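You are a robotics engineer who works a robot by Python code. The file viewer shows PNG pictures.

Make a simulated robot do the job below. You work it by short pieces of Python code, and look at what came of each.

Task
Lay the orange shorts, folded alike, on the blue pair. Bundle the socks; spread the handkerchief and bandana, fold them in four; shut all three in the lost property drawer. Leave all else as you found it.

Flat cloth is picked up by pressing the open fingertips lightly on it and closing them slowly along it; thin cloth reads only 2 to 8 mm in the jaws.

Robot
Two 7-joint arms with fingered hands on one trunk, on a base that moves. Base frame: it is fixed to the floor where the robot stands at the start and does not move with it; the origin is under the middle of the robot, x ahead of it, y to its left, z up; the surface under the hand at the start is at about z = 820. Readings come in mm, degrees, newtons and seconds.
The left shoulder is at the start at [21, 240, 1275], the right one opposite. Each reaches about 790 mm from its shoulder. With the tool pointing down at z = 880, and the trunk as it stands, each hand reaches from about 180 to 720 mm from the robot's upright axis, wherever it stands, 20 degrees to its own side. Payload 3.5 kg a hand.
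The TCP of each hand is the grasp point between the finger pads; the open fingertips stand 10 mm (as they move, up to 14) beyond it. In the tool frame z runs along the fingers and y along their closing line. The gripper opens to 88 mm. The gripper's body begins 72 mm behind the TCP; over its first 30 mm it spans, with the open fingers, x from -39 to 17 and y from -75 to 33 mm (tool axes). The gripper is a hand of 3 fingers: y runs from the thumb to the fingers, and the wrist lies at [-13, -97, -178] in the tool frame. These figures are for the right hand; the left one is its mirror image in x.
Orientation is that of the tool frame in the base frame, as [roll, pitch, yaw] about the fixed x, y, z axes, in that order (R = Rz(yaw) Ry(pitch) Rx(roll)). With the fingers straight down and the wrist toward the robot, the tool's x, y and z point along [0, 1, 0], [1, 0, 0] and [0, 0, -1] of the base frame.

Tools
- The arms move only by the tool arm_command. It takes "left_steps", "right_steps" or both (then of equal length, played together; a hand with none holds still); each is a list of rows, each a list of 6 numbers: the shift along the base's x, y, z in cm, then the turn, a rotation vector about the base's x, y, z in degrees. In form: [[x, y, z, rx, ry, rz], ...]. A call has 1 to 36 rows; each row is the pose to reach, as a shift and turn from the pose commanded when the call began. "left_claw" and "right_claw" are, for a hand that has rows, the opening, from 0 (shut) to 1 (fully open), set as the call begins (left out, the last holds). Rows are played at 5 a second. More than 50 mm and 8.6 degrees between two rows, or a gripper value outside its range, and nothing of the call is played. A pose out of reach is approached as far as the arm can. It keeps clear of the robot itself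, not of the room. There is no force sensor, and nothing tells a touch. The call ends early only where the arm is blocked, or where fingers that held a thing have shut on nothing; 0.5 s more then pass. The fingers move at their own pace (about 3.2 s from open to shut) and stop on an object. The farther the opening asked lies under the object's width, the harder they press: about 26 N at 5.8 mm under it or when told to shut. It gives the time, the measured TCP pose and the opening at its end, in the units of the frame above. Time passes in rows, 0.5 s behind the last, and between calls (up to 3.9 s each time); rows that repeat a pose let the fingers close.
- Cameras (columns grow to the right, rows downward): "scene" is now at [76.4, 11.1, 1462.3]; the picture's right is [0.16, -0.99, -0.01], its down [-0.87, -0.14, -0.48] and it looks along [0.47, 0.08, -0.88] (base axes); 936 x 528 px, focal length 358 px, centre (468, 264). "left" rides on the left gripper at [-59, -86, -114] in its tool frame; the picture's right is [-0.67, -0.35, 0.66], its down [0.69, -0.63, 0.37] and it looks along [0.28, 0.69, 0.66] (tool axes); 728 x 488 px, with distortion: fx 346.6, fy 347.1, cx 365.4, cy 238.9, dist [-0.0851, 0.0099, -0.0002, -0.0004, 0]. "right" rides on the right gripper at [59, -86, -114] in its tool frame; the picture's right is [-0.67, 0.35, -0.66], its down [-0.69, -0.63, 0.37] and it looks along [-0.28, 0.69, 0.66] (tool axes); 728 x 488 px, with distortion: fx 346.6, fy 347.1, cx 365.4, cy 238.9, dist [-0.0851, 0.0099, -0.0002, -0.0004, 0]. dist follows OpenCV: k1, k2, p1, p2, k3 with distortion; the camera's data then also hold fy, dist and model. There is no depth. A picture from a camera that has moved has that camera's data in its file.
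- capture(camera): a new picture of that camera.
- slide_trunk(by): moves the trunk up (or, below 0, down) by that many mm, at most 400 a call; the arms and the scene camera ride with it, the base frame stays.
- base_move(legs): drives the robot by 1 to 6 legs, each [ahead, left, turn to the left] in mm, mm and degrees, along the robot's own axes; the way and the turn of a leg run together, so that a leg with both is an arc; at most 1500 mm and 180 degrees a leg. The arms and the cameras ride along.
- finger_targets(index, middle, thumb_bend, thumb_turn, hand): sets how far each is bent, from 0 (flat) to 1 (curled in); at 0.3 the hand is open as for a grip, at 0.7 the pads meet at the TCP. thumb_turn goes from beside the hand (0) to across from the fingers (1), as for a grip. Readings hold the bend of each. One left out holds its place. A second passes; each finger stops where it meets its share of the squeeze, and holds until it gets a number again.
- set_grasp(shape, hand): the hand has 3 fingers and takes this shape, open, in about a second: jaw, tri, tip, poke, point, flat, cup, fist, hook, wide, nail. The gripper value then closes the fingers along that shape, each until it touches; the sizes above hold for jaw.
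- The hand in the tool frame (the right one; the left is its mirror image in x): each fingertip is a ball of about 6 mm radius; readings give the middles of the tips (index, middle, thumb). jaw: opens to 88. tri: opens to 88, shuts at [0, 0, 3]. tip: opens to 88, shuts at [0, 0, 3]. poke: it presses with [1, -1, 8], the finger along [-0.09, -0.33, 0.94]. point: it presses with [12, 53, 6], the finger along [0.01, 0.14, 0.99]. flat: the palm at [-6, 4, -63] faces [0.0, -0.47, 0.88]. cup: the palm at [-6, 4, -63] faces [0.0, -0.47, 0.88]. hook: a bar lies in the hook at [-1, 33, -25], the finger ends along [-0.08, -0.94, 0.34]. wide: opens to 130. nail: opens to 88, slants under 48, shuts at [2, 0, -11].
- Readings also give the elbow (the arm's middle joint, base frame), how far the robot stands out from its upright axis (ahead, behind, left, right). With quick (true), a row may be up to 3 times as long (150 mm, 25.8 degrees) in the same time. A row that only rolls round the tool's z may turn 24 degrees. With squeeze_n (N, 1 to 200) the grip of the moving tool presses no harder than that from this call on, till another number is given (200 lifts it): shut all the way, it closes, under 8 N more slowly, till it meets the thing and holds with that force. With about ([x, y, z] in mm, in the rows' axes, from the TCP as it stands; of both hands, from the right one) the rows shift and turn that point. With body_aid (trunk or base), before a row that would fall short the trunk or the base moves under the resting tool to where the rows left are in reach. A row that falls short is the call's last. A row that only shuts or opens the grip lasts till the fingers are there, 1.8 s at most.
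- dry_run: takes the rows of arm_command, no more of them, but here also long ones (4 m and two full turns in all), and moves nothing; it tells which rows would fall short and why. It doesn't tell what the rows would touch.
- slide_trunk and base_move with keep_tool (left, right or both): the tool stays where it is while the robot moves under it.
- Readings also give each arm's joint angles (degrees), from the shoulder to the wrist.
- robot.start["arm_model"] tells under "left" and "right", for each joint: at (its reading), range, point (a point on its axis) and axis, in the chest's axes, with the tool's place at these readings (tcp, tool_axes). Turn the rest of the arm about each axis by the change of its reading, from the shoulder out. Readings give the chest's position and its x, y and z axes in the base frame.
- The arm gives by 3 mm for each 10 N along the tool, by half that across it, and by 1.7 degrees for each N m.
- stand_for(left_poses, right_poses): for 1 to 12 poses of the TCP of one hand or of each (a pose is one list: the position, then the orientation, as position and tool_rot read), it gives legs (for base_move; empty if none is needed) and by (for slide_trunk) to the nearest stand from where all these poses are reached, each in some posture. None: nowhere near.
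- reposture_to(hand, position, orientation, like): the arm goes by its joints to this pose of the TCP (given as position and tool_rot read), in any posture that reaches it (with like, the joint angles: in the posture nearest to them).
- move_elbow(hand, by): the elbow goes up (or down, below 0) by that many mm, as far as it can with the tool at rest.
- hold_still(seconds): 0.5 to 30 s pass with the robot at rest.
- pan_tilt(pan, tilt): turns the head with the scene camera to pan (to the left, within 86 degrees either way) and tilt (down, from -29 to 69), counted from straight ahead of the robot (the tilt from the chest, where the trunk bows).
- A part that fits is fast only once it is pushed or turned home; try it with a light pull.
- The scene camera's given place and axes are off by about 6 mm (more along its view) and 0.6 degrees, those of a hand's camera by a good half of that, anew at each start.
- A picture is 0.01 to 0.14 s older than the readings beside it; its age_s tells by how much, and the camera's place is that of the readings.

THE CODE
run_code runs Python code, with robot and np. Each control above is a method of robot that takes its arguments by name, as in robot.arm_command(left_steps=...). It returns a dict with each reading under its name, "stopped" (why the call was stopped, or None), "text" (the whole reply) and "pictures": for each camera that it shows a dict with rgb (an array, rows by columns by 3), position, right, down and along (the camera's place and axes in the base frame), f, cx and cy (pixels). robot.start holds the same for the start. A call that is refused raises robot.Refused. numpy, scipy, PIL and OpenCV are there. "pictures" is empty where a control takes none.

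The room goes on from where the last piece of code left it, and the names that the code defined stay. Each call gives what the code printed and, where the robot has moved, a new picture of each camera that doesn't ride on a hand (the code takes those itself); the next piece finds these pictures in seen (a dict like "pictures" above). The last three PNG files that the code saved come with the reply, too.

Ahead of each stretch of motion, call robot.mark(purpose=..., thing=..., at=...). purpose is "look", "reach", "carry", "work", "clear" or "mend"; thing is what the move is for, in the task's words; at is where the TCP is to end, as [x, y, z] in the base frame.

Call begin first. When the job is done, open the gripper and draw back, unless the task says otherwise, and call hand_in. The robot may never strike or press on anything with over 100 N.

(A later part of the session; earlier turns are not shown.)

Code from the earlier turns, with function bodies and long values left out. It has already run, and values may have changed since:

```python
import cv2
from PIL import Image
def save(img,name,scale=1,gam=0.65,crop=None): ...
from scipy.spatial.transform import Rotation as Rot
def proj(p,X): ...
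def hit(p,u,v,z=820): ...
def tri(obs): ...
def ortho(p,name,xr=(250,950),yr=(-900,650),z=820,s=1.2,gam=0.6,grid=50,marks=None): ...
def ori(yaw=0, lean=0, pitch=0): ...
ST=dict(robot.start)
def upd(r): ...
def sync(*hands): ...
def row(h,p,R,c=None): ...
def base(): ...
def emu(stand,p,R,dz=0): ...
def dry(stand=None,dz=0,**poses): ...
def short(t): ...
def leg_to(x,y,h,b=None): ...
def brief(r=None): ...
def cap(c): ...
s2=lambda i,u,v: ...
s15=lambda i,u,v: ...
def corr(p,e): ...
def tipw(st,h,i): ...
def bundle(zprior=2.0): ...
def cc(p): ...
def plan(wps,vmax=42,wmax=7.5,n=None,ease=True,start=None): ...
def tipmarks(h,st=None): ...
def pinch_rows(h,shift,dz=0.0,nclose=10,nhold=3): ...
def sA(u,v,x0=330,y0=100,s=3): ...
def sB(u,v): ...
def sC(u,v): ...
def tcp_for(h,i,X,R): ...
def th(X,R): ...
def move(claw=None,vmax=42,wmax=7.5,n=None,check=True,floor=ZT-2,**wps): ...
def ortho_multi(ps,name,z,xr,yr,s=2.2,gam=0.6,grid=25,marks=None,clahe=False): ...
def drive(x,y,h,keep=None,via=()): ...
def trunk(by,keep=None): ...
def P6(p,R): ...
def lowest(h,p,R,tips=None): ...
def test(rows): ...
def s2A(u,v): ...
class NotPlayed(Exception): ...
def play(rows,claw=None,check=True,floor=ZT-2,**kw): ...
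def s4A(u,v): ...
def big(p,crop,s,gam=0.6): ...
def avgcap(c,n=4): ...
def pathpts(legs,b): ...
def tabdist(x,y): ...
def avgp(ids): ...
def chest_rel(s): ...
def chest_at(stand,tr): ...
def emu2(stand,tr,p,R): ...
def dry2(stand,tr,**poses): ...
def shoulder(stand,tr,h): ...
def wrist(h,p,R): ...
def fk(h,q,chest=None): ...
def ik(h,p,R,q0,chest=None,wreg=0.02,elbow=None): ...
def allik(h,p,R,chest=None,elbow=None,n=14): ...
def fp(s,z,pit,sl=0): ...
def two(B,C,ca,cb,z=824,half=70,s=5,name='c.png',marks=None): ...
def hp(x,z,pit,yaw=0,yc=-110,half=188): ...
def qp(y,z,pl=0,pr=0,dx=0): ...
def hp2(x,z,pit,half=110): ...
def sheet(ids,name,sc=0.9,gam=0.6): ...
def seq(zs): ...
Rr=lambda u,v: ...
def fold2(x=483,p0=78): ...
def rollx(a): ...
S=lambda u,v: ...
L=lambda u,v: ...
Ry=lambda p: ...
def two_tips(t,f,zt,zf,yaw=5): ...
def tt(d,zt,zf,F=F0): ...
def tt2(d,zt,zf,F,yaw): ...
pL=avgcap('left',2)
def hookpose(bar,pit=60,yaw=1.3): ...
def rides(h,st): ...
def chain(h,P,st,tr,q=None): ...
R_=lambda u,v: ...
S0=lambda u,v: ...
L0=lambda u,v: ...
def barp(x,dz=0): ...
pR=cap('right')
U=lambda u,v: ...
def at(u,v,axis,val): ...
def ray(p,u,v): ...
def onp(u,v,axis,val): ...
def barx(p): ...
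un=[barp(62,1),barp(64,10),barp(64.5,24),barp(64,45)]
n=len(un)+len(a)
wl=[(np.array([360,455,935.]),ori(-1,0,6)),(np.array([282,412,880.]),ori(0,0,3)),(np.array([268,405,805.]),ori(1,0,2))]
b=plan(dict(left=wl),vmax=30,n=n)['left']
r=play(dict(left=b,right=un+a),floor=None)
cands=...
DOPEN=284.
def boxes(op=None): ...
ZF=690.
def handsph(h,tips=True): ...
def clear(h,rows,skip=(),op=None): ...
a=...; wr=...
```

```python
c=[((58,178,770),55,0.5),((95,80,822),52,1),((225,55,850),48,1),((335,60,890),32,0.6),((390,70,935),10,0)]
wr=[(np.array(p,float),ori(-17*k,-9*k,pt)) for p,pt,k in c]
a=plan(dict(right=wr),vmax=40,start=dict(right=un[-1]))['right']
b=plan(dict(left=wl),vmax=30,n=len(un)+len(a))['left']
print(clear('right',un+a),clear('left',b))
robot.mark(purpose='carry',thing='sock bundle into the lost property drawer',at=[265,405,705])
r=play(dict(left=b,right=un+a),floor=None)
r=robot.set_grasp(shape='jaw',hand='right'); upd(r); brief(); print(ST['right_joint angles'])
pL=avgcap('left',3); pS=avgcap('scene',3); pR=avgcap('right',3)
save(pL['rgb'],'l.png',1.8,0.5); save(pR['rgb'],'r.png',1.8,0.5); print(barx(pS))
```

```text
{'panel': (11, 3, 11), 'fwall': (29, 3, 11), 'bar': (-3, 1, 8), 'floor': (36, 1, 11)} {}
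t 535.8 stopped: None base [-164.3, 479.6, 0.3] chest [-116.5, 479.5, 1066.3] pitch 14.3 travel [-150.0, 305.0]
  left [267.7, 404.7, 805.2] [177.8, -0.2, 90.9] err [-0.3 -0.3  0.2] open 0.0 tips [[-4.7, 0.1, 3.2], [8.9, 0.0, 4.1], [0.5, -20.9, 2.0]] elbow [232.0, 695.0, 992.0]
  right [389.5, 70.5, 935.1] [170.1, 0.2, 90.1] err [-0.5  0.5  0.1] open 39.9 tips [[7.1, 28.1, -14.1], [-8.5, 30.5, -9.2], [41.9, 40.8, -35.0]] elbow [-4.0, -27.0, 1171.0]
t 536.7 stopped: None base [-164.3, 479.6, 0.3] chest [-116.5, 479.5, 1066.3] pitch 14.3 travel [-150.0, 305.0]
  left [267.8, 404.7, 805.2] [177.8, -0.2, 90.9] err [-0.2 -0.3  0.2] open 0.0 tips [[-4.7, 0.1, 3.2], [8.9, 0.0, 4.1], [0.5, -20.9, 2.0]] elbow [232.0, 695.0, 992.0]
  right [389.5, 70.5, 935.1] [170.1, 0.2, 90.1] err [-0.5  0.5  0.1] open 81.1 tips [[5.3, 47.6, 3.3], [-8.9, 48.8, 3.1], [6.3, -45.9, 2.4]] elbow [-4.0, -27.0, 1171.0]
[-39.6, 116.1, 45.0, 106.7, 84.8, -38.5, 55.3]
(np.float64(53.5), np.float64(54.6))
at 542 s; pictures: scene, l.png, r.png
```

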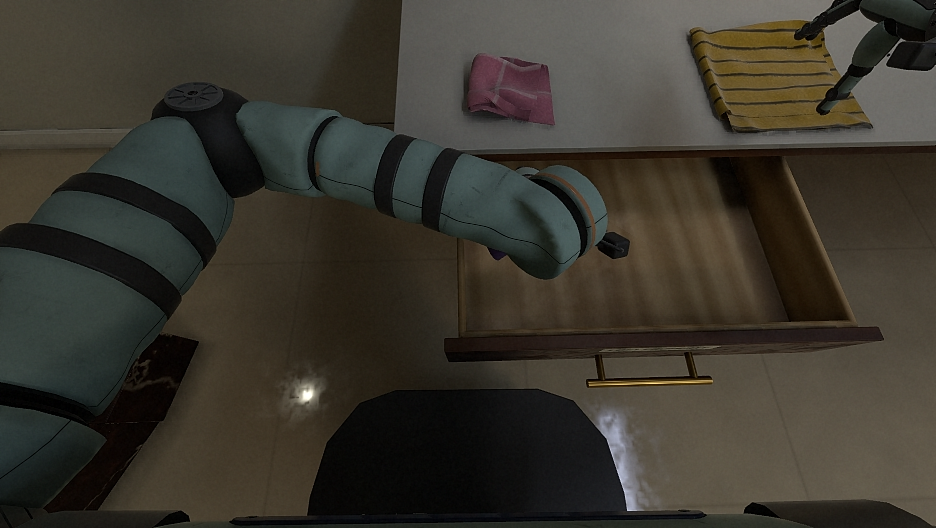

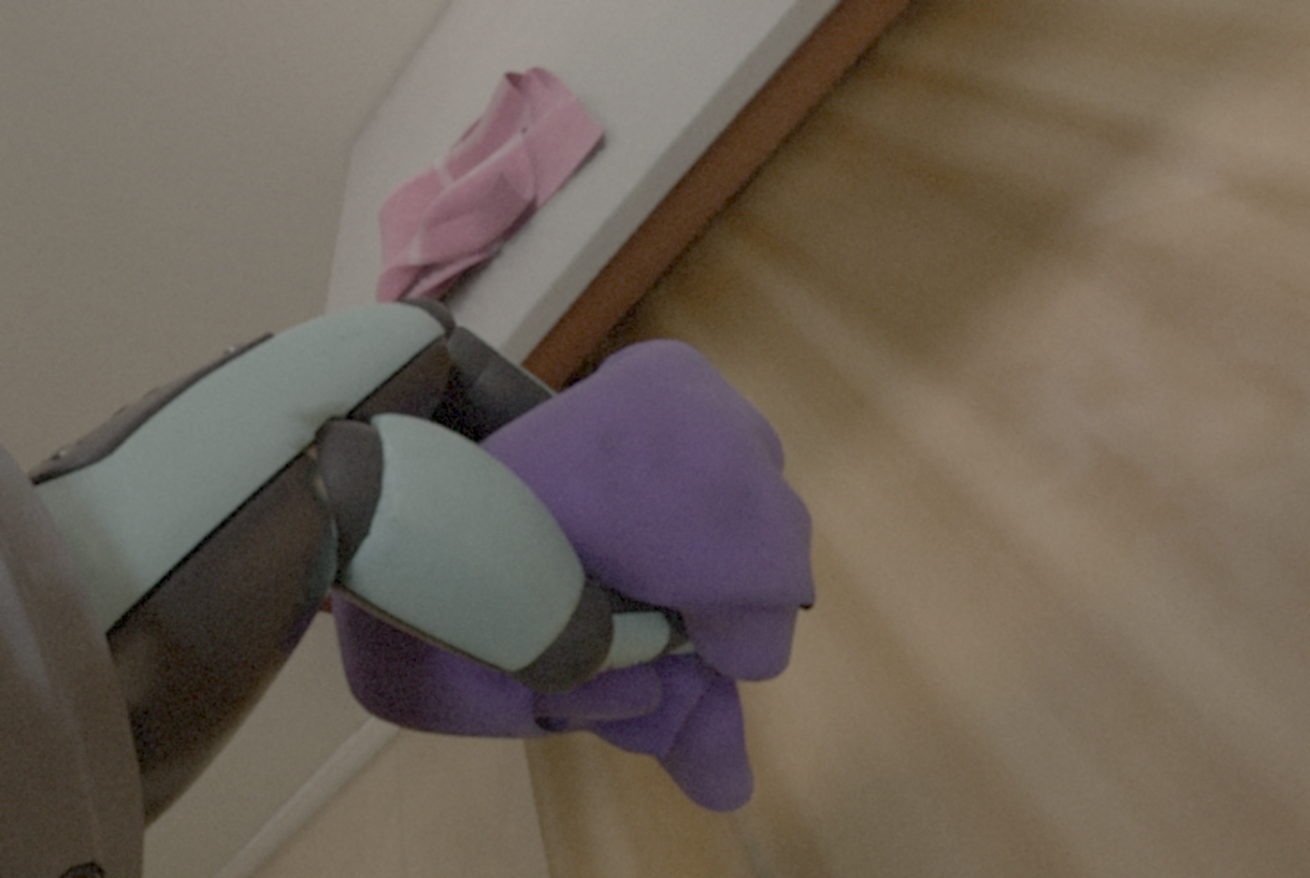

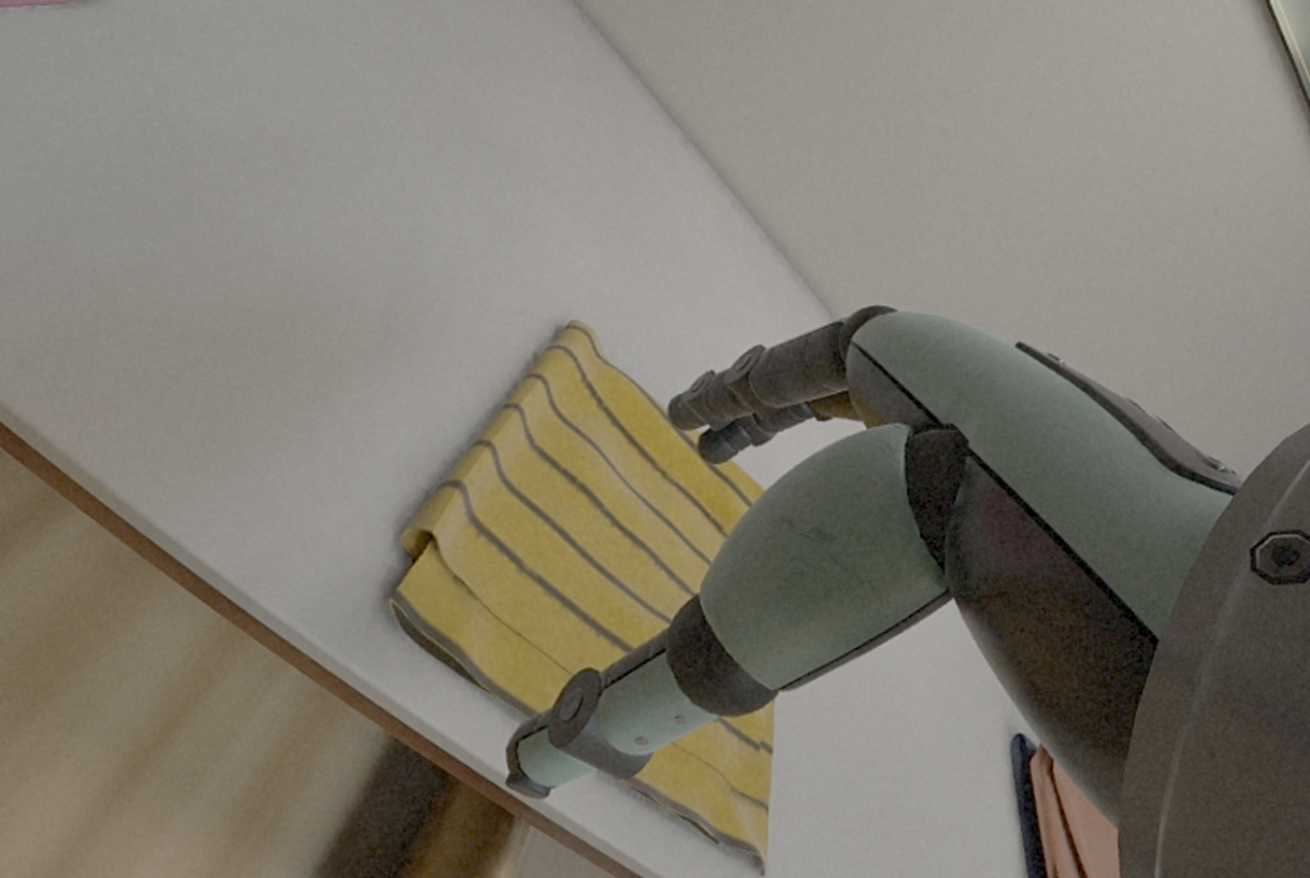

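```python
def drawline(p,y0,z,col,im,sc,crop):
    pts=proj(cc(p),np.array([[x,y0+(x-339)*0.02,z] for x in np.linspace(130,520,40)]))
    pts=((pts-[crop[0],crop[1]]+0.5)*sc-0.5)
    for q in pts[::2]: cv2.circle(im,(int(round(q[0])),int(round(q[1]))),1,col,-1)
def prep(p,crop,sc,g=0.45):
    a=p['rgb'][crop[1]:crop[3],crop[0]:crop[2]]; return cv2.resize((255*(a/255.)**g).astype(np.uint8),None,fx=sc,fy=sc,interpolation=cv2.INTER_CUBIC)
crop=(170,395,320,488); im=prep(pR,crop,9)
for z,col in ((680,(255,0,0)),(690,(0,255,0)),(700,(0,128,255))):
    y0=float(np.interp(z,[680,690,700],[-26.5,-17.4,-8.3])); drawline(pR,y0,z,col,im,9,crop)
drawline(pR,-17.4,775,(255,255,0),im,9,crop)
Image.fromarray(im).save('r.png')
crop=(700,150,890,335); im=prep(pS,crop,5)
drawline(pS,-17.4,690,(0,255,0),im,5,crop); drawline(pS,-17.4,775,(255,255,0),im,5,crop); Image.fromarray(im).save('s.png')
```

```text
at 542 s; pictures: r.png, s.png
```

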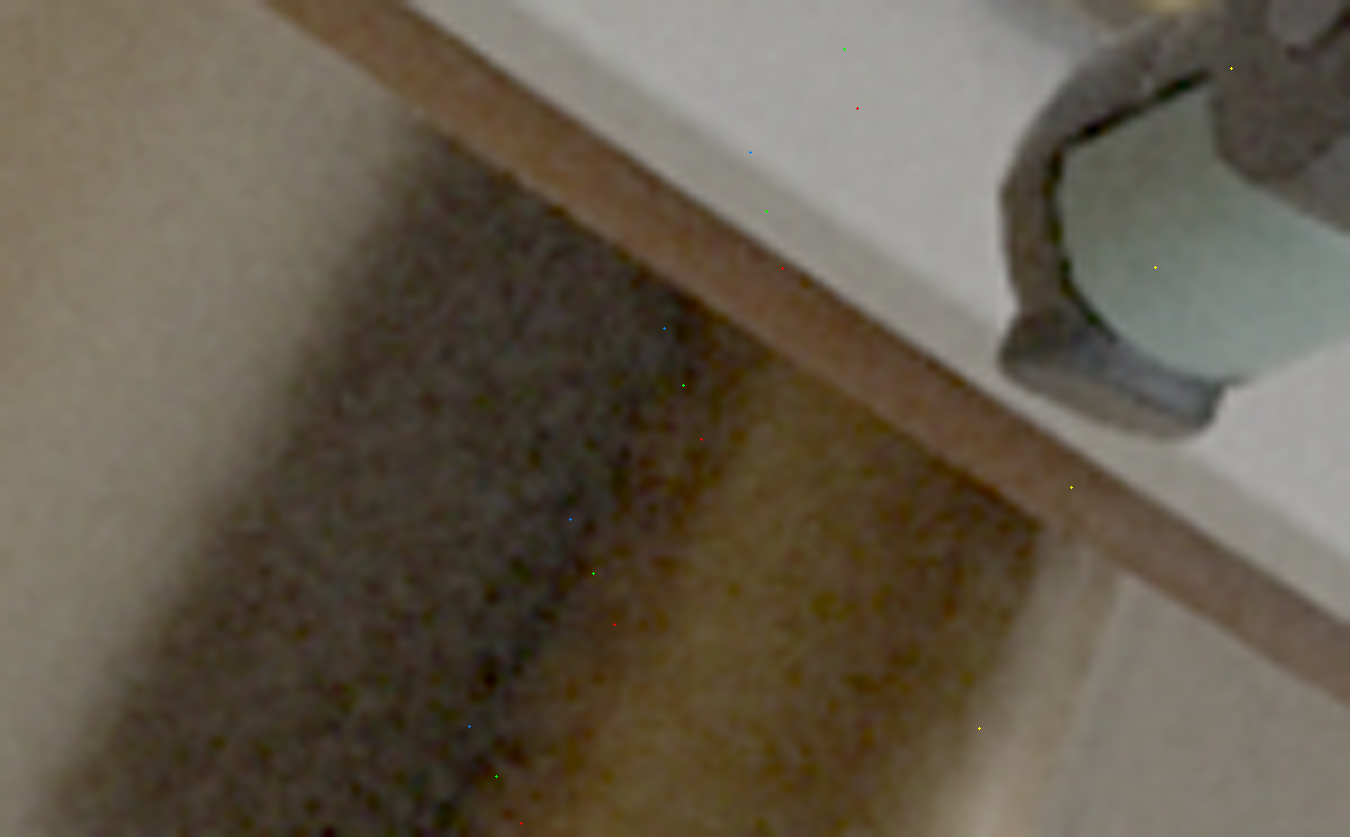

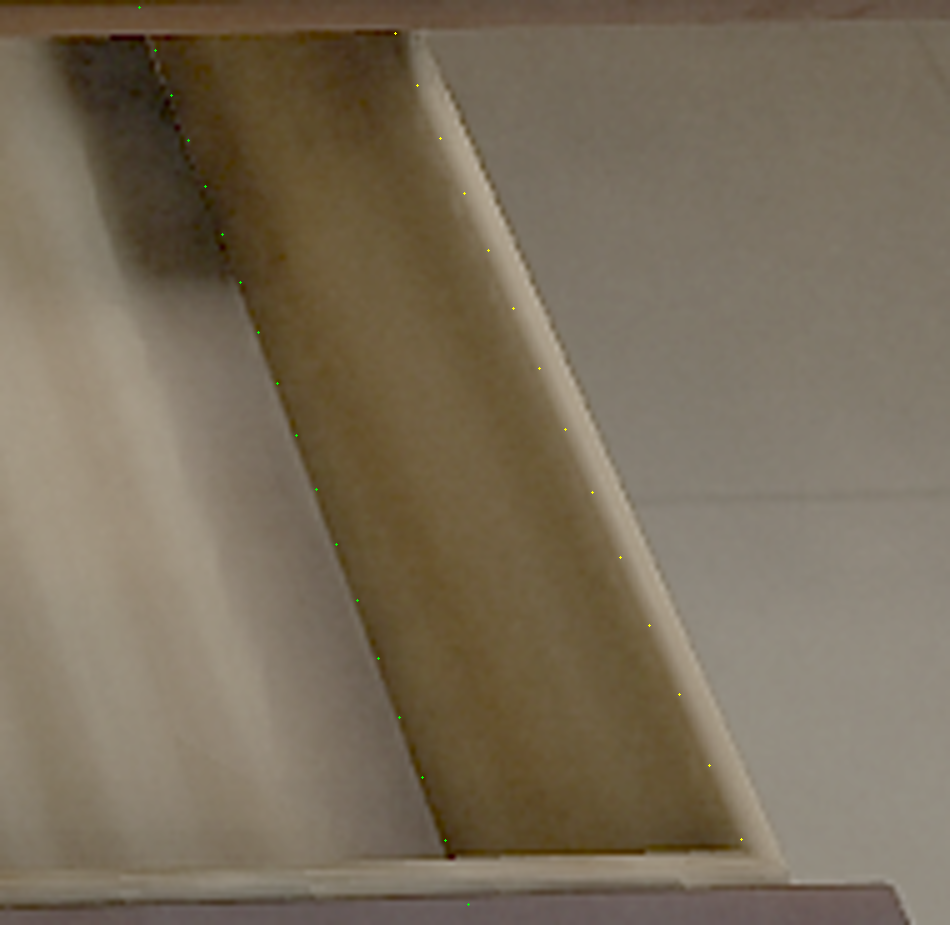

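```python
ZF=692.
Rd=ori(1,0,0)
rows=plan(dict(left=[(np.array([266,410,755.]),Rd),(np.array([265,402,709.]),Rd)]),vmax=20)
print(clear('left',rows['left']))
r=play(rows,floor=None)
robot.mark(purpose='clear',thing='sock bundle',at=[275,402,830])
rows=[(np.array([265,402,z],float),Rd) for z in [709]*9+[710,711,713,716]]
r=play(dict(left=rows),claw=dict(left=0.85),floor=None)
pL=avgcap('left',2); brief()
save(pL['rgb'],'l.png',1.6,0.5)
```

```text
{'floor': (7, 7, 11)}
t 546.2 stopped: None base [-164.3, 479.6, 0.3] chest [-116.6, 479.5, 1066.3] pitch 14.3 travel [-150.0, 305.0]
  left [264.2, 402.5, 709.1] [179.6, -0.1, 90.9] err [-0.8  0.5  0.1] open 0.0 tips [[-4.7, 0.1, 3.2], [8.9, 0.0, 4.1], [0.5, -20.9, 2.0]] elbow [210.0, 695.0, 933.0]
  right [389.5, 70.5, 935.2] [170.1, 0.2, 90.1] err [-0.5  0.5  0.2] open 81.1 tips [[5.8, 49.4, 2.1], [-8.7, 50.1, 2.7], [0.2, -50.4, 0.7]] elbow [-4.0, -27.0, 1171.0]
t 550.5 stopped: None base [-164.3, 479.6, 0.3] chest [-116.6, 479.5, 1066.3] pitch 14.3 travel [-150.0, 305.0]
  left [264.5, 402.2, 716.6] [-179.8, -0.1, 90.8] err [-0.5  0.2  0.6] open 110.0 tips [[-5.7, 61.7, -3.9], [8.9, 61.5, -2.5], [-0.4, -62.3, -4.6]] elbow [212.0, 696.0, 936.0]
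  right [389.5, 70.5, 935.1] [170.1, 0.2, 90.1] err [-0.5  0.5  0.1] open 81.1 tips [[5.8, 49.4, 2.1], [-8.7, 50.1, 2.7], [0.2, -50.4, 0.7]] elbow [-4.0, -27.0, 1171.0]
t 550.5 stopped: None base [-164.3, 479.6, 0.3] chest [-116.6, 479.5, 1066.3] pitch 14.3 travel [-150.0, 305.0]
  left [264.5, 402.2, 716.6] [-179.8, -0.1, 90.8] err [-0.5  0.2  0.6] open 110.0 tips [[-5.7, 61.7, -3.9], [8.9, 61.5, -2.5], [-0.4, -62.3, -4.6]] elbow [212.0, 696.0, 936.0]
  right [389.5, 70.5, 935.1] [170.1, 0.2, 90.1] err [-0.5  0.5  0.1] open 81.1 tips [[5.8, 49.4, 2.1], [-8.7, 50.1, 2.7], [0.2, -50.4, 0.7]] elbow [-4.0, -27.0, 1171.0]
at 552 s; pictures: scene, l.png
```

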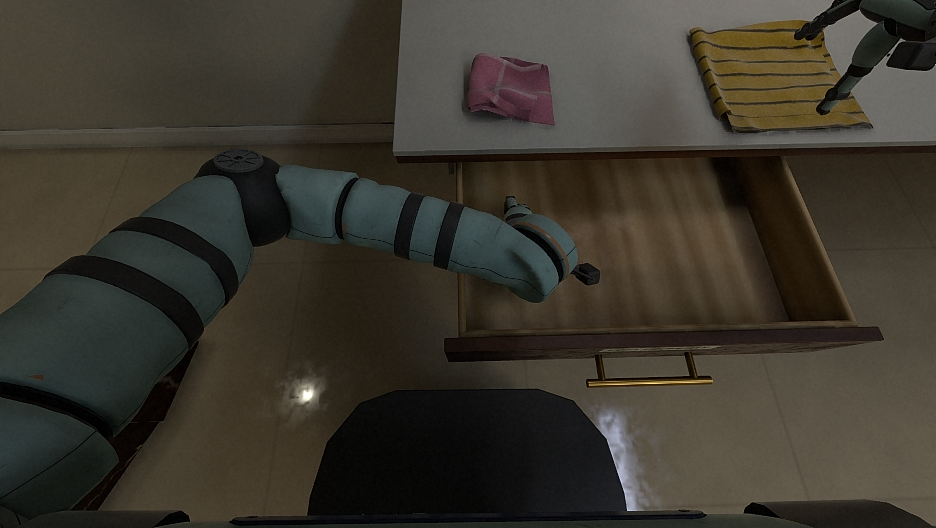

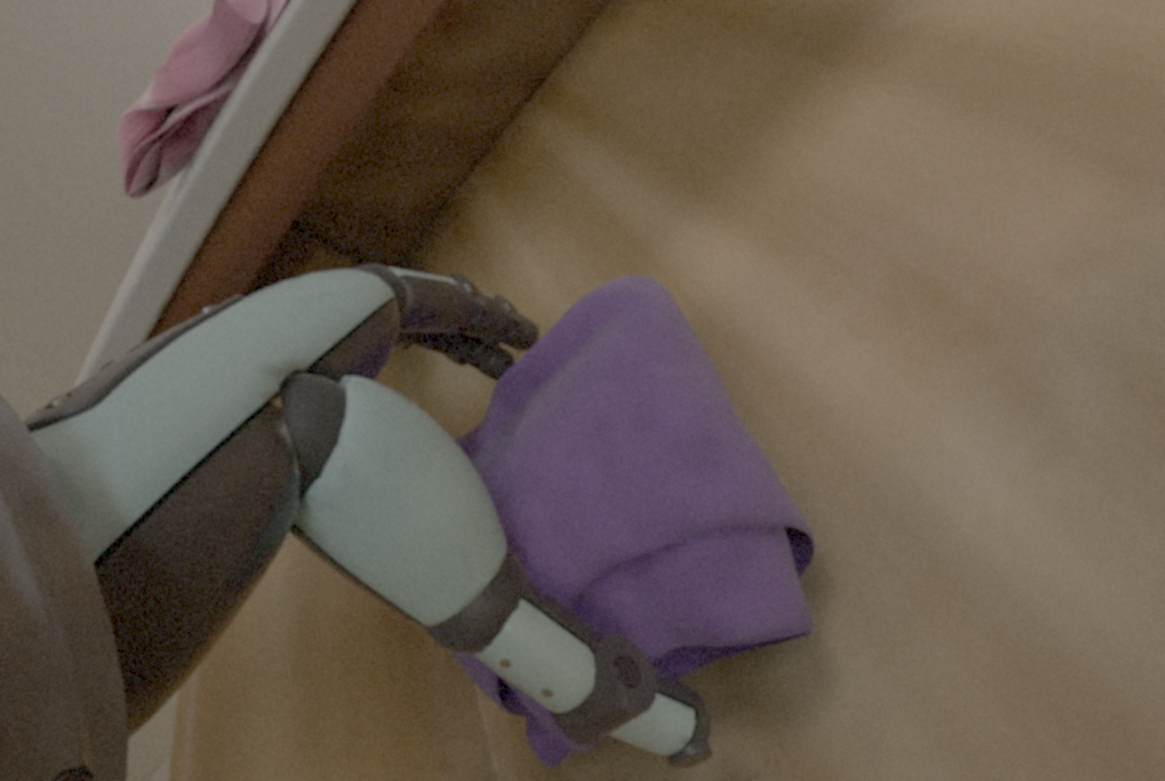

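```python
W=[(np.array([265,402,775.]),Rd),(np.array([280,402,845.]),Rd),(np.array([370,405,905.]),ori(-3,0,0)),(np.array([468,412,905.]),ori(-6,0,0))]
rows=plan(dict(left=W),vmax=32); print(clear('left',rows['left']))
robot.mark(purpose='reach',thing='handkerchief',at=[480,412,831])
r=play(rows,claw=dict(left=0.95),floor=None)
r=robot.set_grasp(shape='jaw',hand='left'); upd(r)
pL=avgcap('left',3); pS=avgcap('scene',3)
save(pL['rgb'],'l.png',3,0.5,crop=(220,150,640,488))
ortho_multi([pS,pL],'o.png',835,(370,580),(320,520),s=3.6,gam=0.55)
save(pS['rgb'],'s.png',6,0.5,crop=(440,170,620,310))
```

```text
{'floor': (28, 1, 11), 'top': (30, 5, 11)}
t 556.1 stopped: None base [-164.3, 479.6, 0.3] chest [-116.1, 479.5, 1066.3] pitch 14.3 travel [-150.0, 305.0]
  left [467.8, 412.3, 905.3] [-179.9, -0.1, 84.0] err [-0.2  0.3  0.3] open 124.0 tips [[-5.5, 67.3, -8.6], [10.4, 67.1, -7.8], [0.1, -68.1, -9.2]] elbow [240.0, 688.0, 1033.0]
  right [389.5, 70.5, 935.2] [170.1, 0.2, 90.1] err [-0.5  0.5  0.2] open 81.1 tips [[5.8, 49.4, 2.1], [-8.7, 50.1, 2.7], [0.2, -50.4, 0.7]] elbow [-5.0, -27.0, 1171.0]
at 561 s; pictures: scene, l.png, o.png, s.png
```

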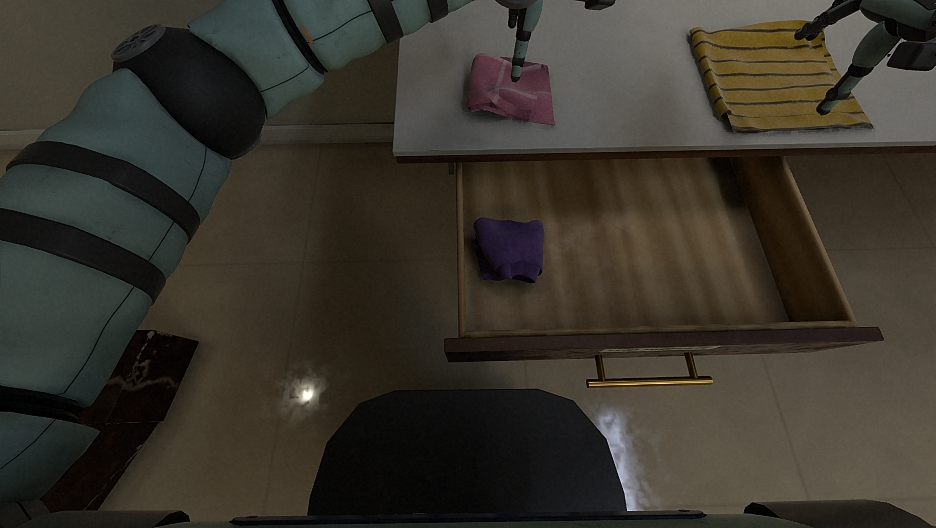

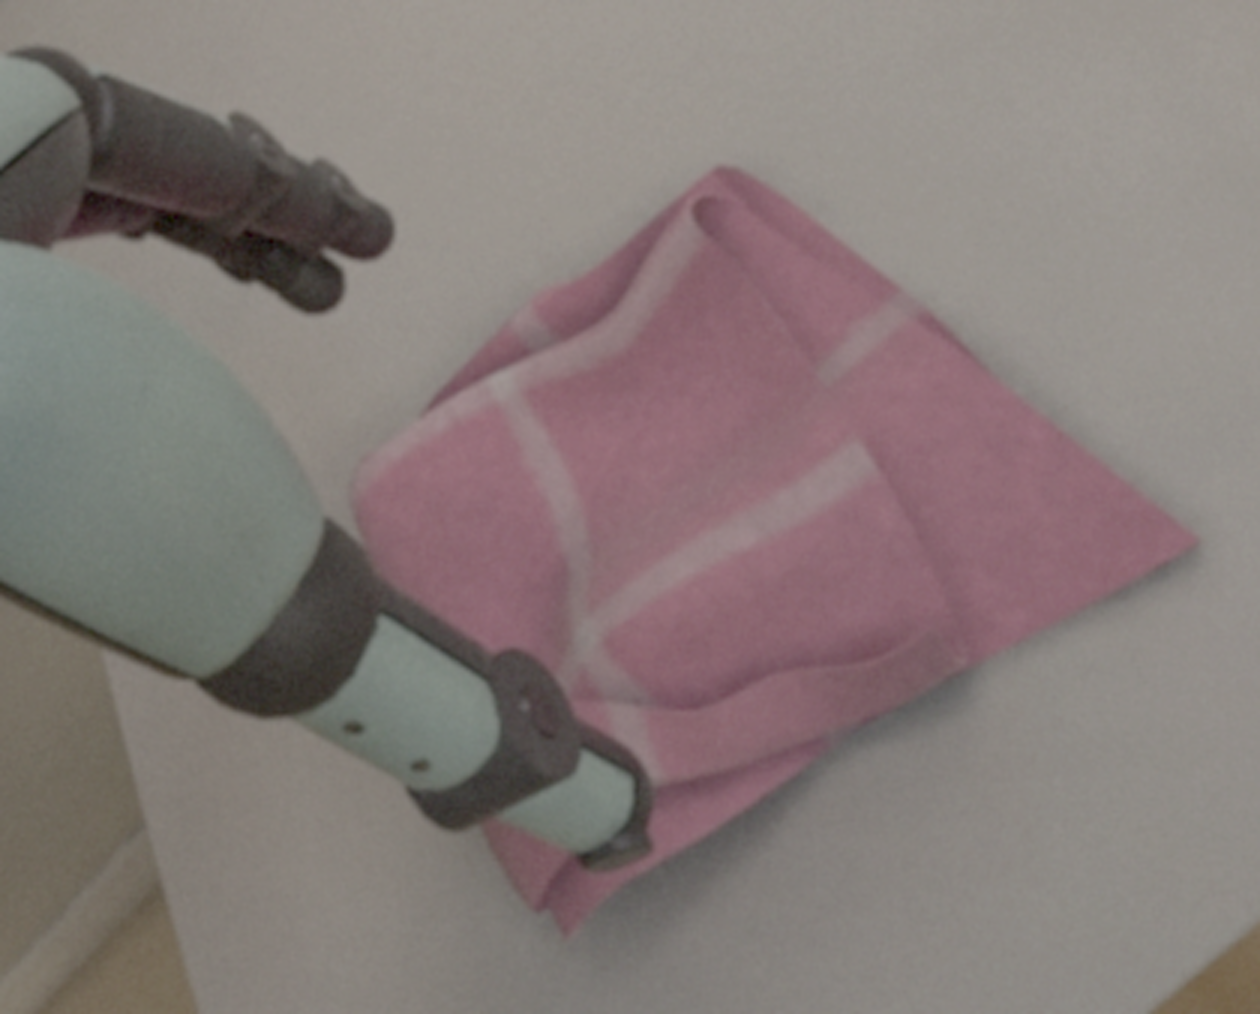

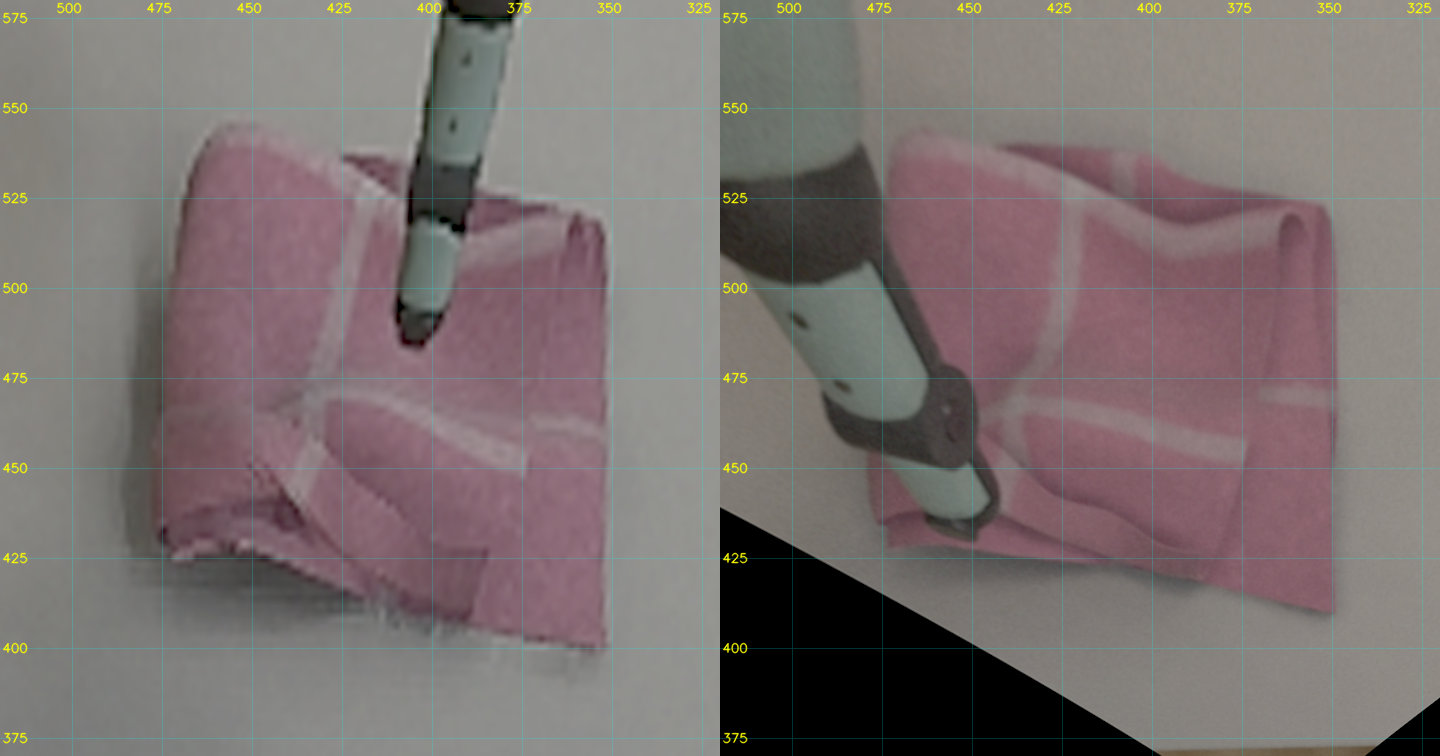

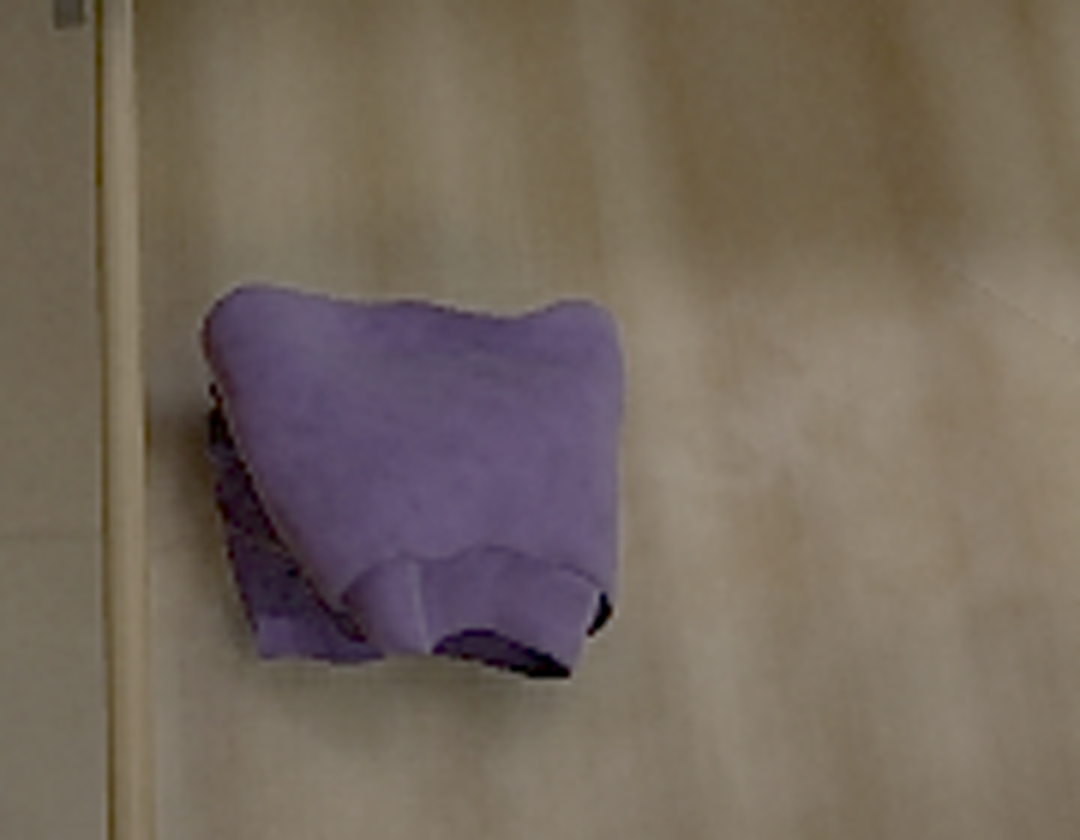

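```python
Rh=ori(-8,0,0.8)
rows=plan(dict(left=[(np.array([473,412,870.]),Rh),(np.array([476,411,842.]),Rh)]),vmax=10,n=8)['left']+[(np.array([476,411,z]),Rh) for z in (836,832,830.3)]
r=play(dict(left=rows),claw=dict(left=0.41),floor=814)
pL=avgcap('left',2)
save(pL['rgb'],'l.png',2.4,0.5,crop=(220,150,640,488))
```

```text
t 566.1 stopped: None base [-164.3, 479.6, 0.3] chest [-116.9, 479.7, 1066.5] pitch 14.2 travel [-150.0, 305.0]
  left [475.3, 410.7, 832.1] [179.3, 0.1, 82.1] err [-0.7 -0.3  1.8] open 36.5 tips [[-4.7, 23.8, 3.1], [9.3, 22.8, 3.7], [0.2, -23.7, 1.9]] elbow [232.0, 687.0, 994.0]
  right [389.0, 70.7, 935.6] [170.0, 0.2, 90.1] err [-1.   0.7  0.6] open 81.2 tips [[5.8, 49.4, 2.1], [-8.7, 50.1, 2.7], [0.2, -50.4, 0.7]] elbow [-4.0, -27.0, 1171.0]
at 568 s; pictures: scene, l.png
```

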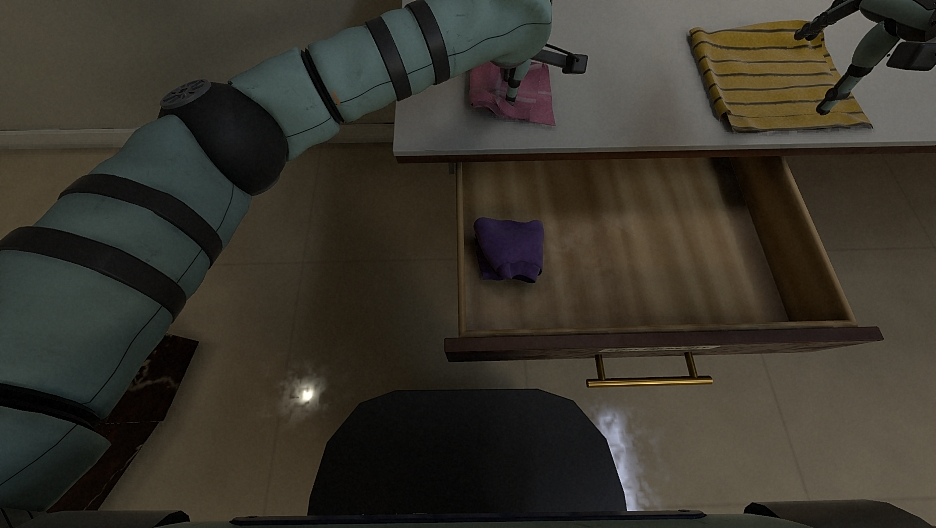

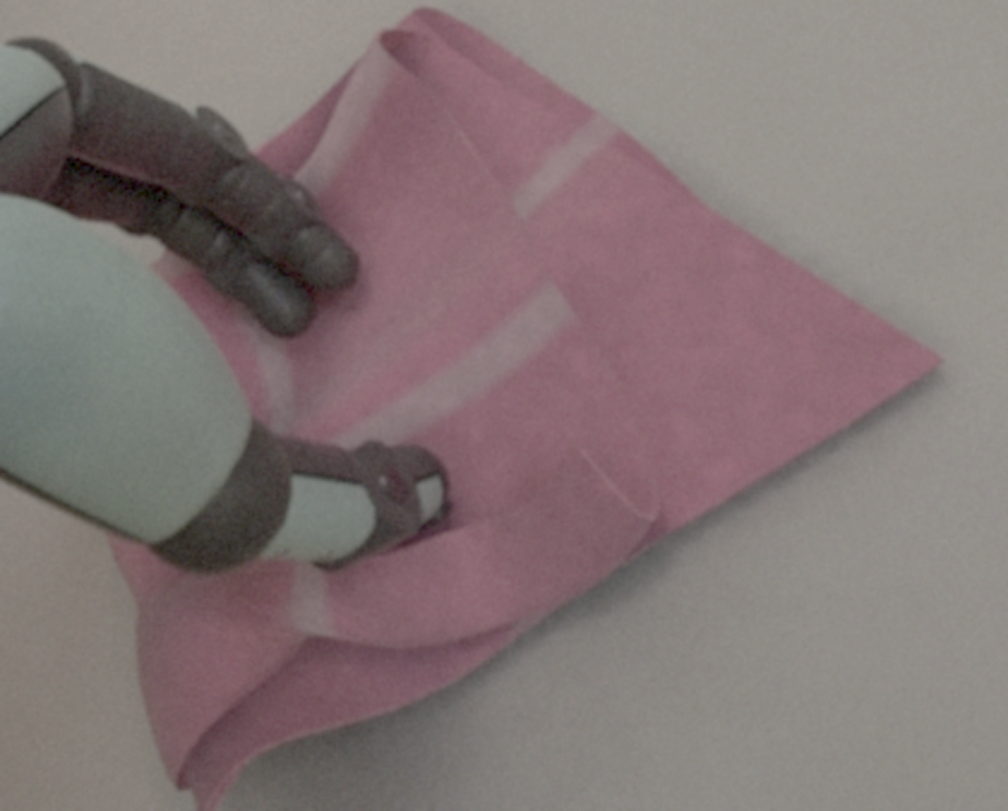

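```python
Rh2=ori(-8,0,2)
r=play(dict(left=[(np.array([476,411,829.6]),Rh2)]*10),claw=dict(left=0),floor=814)
pL=avgcap('left',2); save(pL['rgb'],'l0.png',2.4,0.5,crop=(220,150,640,488))
if ST['left_fingertips'][2][1]<-3:
    robot.mark(purpose='carry',thing='handkerchief into the lost property drawer',at=[255,284,704])
    r=move(left=[(np.array([472,409,860.]),Rh2),(np.array([455,400,895.]),Rh2)],vmax=16,floor=814)
    pL=avgcap('left',2); pS=avgcap('scene',3)
    save(pL['rgb'],'l.png',2.4,0.5,crop=(220,150,640,488)); save(pS['rgb'],'s.png',7,0.55,crop=(440,20,600,150))
```

```text
t 572.6 stopped: None base [-164.3, 479.6, 0.3] chest [-117.6, 479.7, 1066.4] pitch 14.2 travel [-150.0, 305.0]
  left [475.2, 411.1, 833.4] [177.9, -0.2, 82.0] err [-0.8  0.1  3.8] open 0.0 tips [[-5.6, 0.6, 3.5], [10.4, 3.4, 4.5], [-0.7, -6.4, 3.6]] elbow [232.0, 690.0, 993.0]
  right [388.9, 70.6, 935.5] [170.0, 0.2, 90.1] err [-1.1  0.6  0.5] open 81.2 tips [[5.8, 49.4, 2.1], [-8.7, 50.1, 2.7], [0.2, -50.4, 0.7]] elbow [-4.0, -27.0, 1171.0]
t 575.9 stopped: None base [-164.3, 479.6, 0.3] chest [-116.2, 479.4, 1066.3] pitch 14.3 travel [-150.0, 305.0]
  left [454.7, 399.8, 895.3] [177.9, -0.2, 82.0] err [-0.3 -0.2  0.3] open 0.0 tips [[-5.7, 0.6, 3.0], [10.4, 3.4, 4.5], [-0.7, -6.4, 3.6]] elbow [238.0, 687.0, 1019.0]
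  right [389.4, 70.5, 935.4] [170.1, 0.2, 90.1] err [-0.6  0.5  0.4] open 81.2 tips [[5.8, 49.4, 2.1], [-8.7, 50.1, 2.7], [0.2, -50.4, 0.7]] elbow [-5.0, -27.0, 1171.0]
at 579 s; pictures: scene, l0.png, l.png, s.png
```

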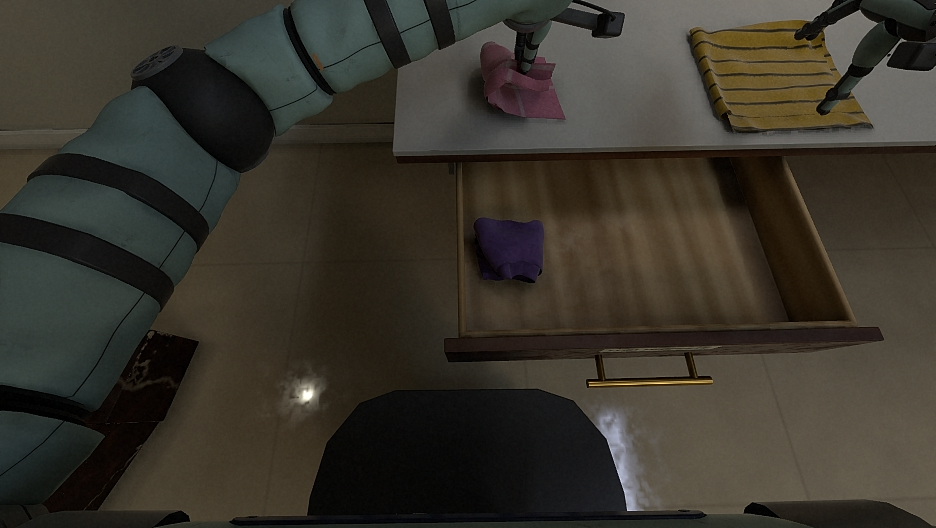

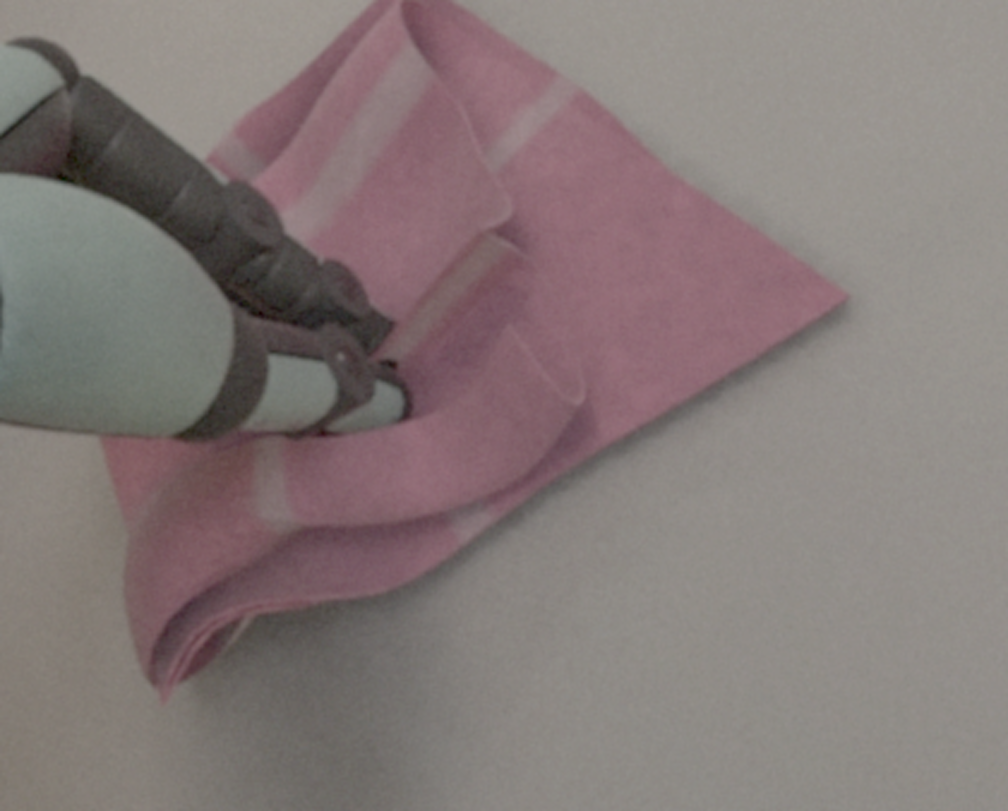

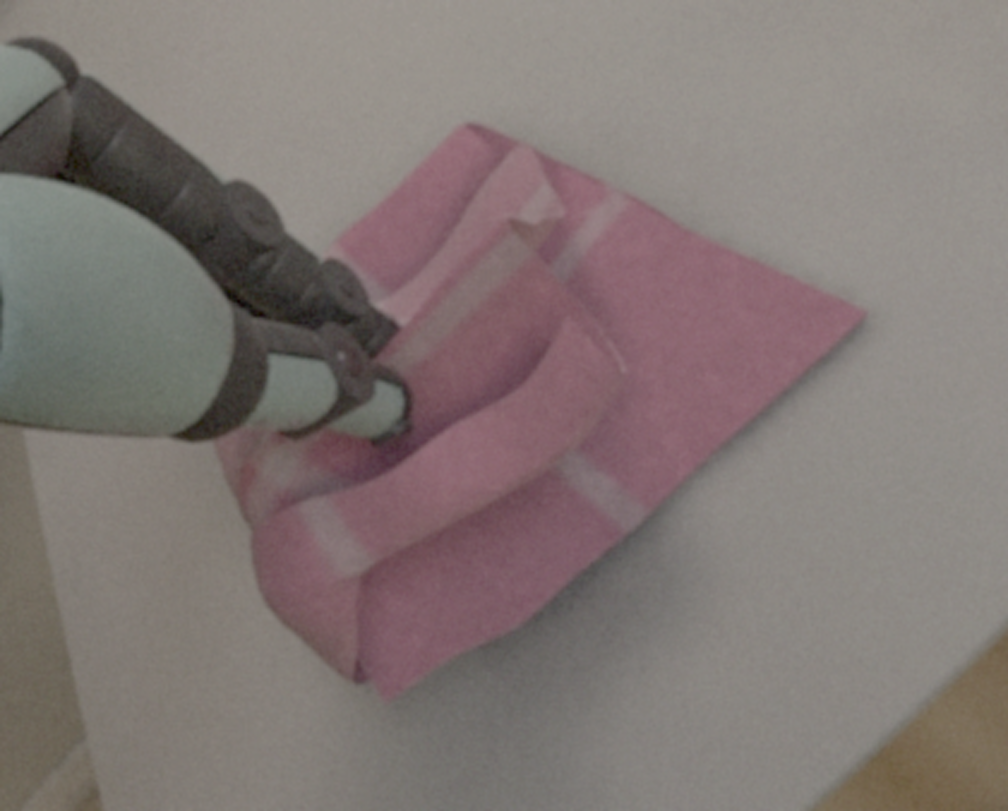

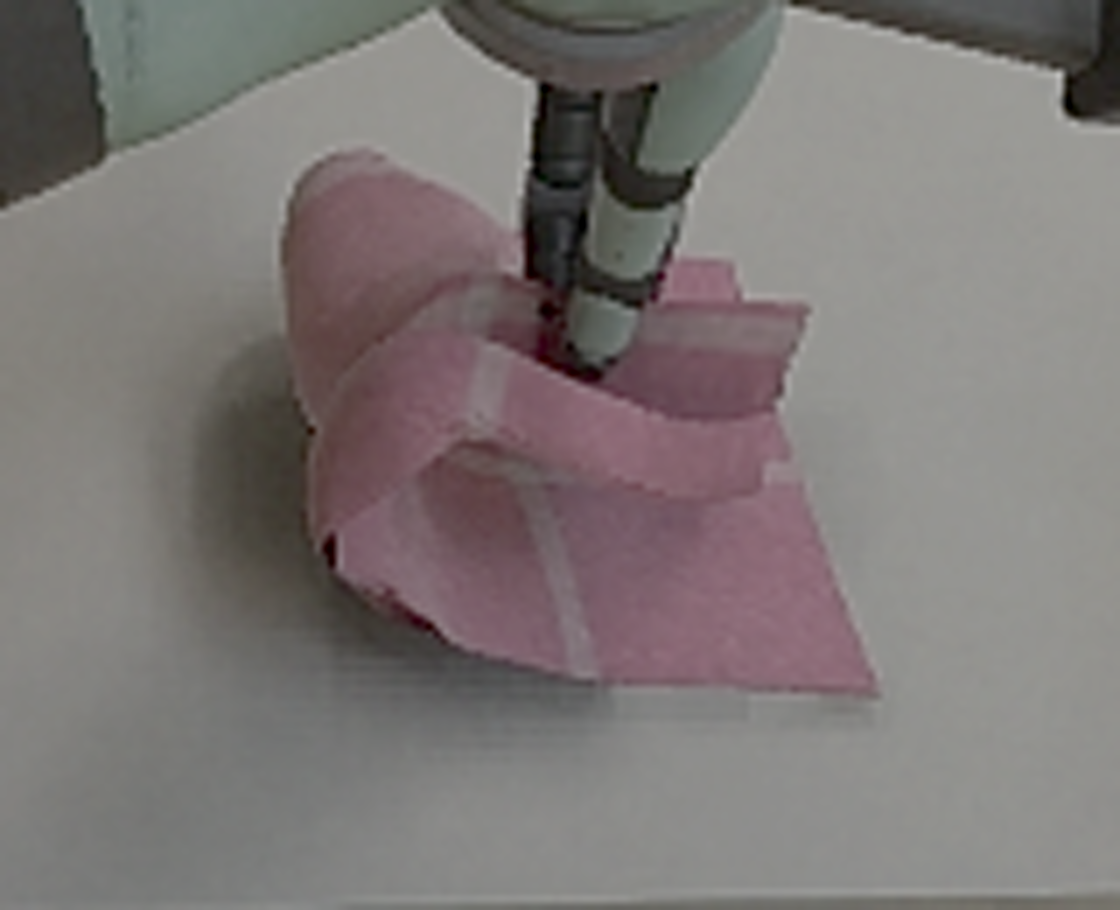

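```python
robot.mark(purpose='mend',thing='handkerchief, lay the top layer back',at=[476,399,835])
a=plan(dict(left=[(np.array([468,397,860.]),ori(-8,0,1)),(np.array([476,398,835.5]),ori(-8,0,1))]),vmax=13)
r=play(a,floor=814)
um=np.array([np.cos(np.radians(-8)),np.sin(np.radians(-8)),0]); M=np.array([476,398,0.])
rows=[]
for i in range(1,18):
    d=min(99,9+5.2*i)
    if d<=48: F=M+um*d/2; zt,zf=831.8,832.2
    else:
        F=M+um*24; k=min(1,(d-48)/8); zt,zf=831.8+0.3*k,832.2-5.2*k
    rows.append(tt2(max(d,12),zt,zf,F,-8))
r=play(dict(left=rows),claw=dict(left=1.0),floor=814)
pL=avgcap('left',2); pS=avgcap('scene',3)
save(pL['rgb'],'l.png',2.4,0.5,crop=(220,150,640,488)); save(pS['rgb'],'s.png',7,0.55,crop=(440,20,600,150))
```

```text
t 581.7 stopped: None base [-164.3, 479.6, 0.3] chest [-116.0, 479.4, 1066.3] pitch 14.3 travel [-150.0, 305.0]
  left [475.7, 397.6, 835.8] [179.2, -0.3, 82.0] err [-0.3 -0.4  0.3] open 0.0 tips [[-5.9, 2.2, 2.2], [10.4, 3.4, 4.5], [-0.7, -6.4, 3.6]] elbow [231.0, 673.0, 995.0]
  right [389.5, 70.5, 935.1] [170.1, 0.2, 90.1] err [-0.5  0.5  0.1] open 81.2 tips [[5.8, 49.4, 2.1], [-8.7, 50.1, 2.7], [0.2, -50.4, 0.7]] elbow [-5.0, -27.0, 1171.0]
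t 586.0 stopped: None base [-164.3, 479.6, 0.3] chest [-116.6, 479.6, 1066.7] pitch 14.2 travel [-150.0, 305.0]
  left [452.4, 401.1, 833.7] [-177.5, -0.1, 82.1] err [ 0.7 -0.3  1.5] open 79.5 tips [[-4.4, 48.6, 1.9], [8.2, 49.0, 3.5], [-1.0, -50.1, 0.9]] elbow [232.0, 682.0, 995.0]
  right [389.4, 70.6, 935.3] [170.1, 0.2, 90.1] err [-0.6  0.6  0.3] open 81.2 tips [[5.8, 49.4, 2.1], [-8.7, 50.1, 2.7], [0.2, -50.4, 0.7]] elbow [-4.0, -27.0, 1172.0]
at 589 s; pictures: scene, l.png, s.png
```

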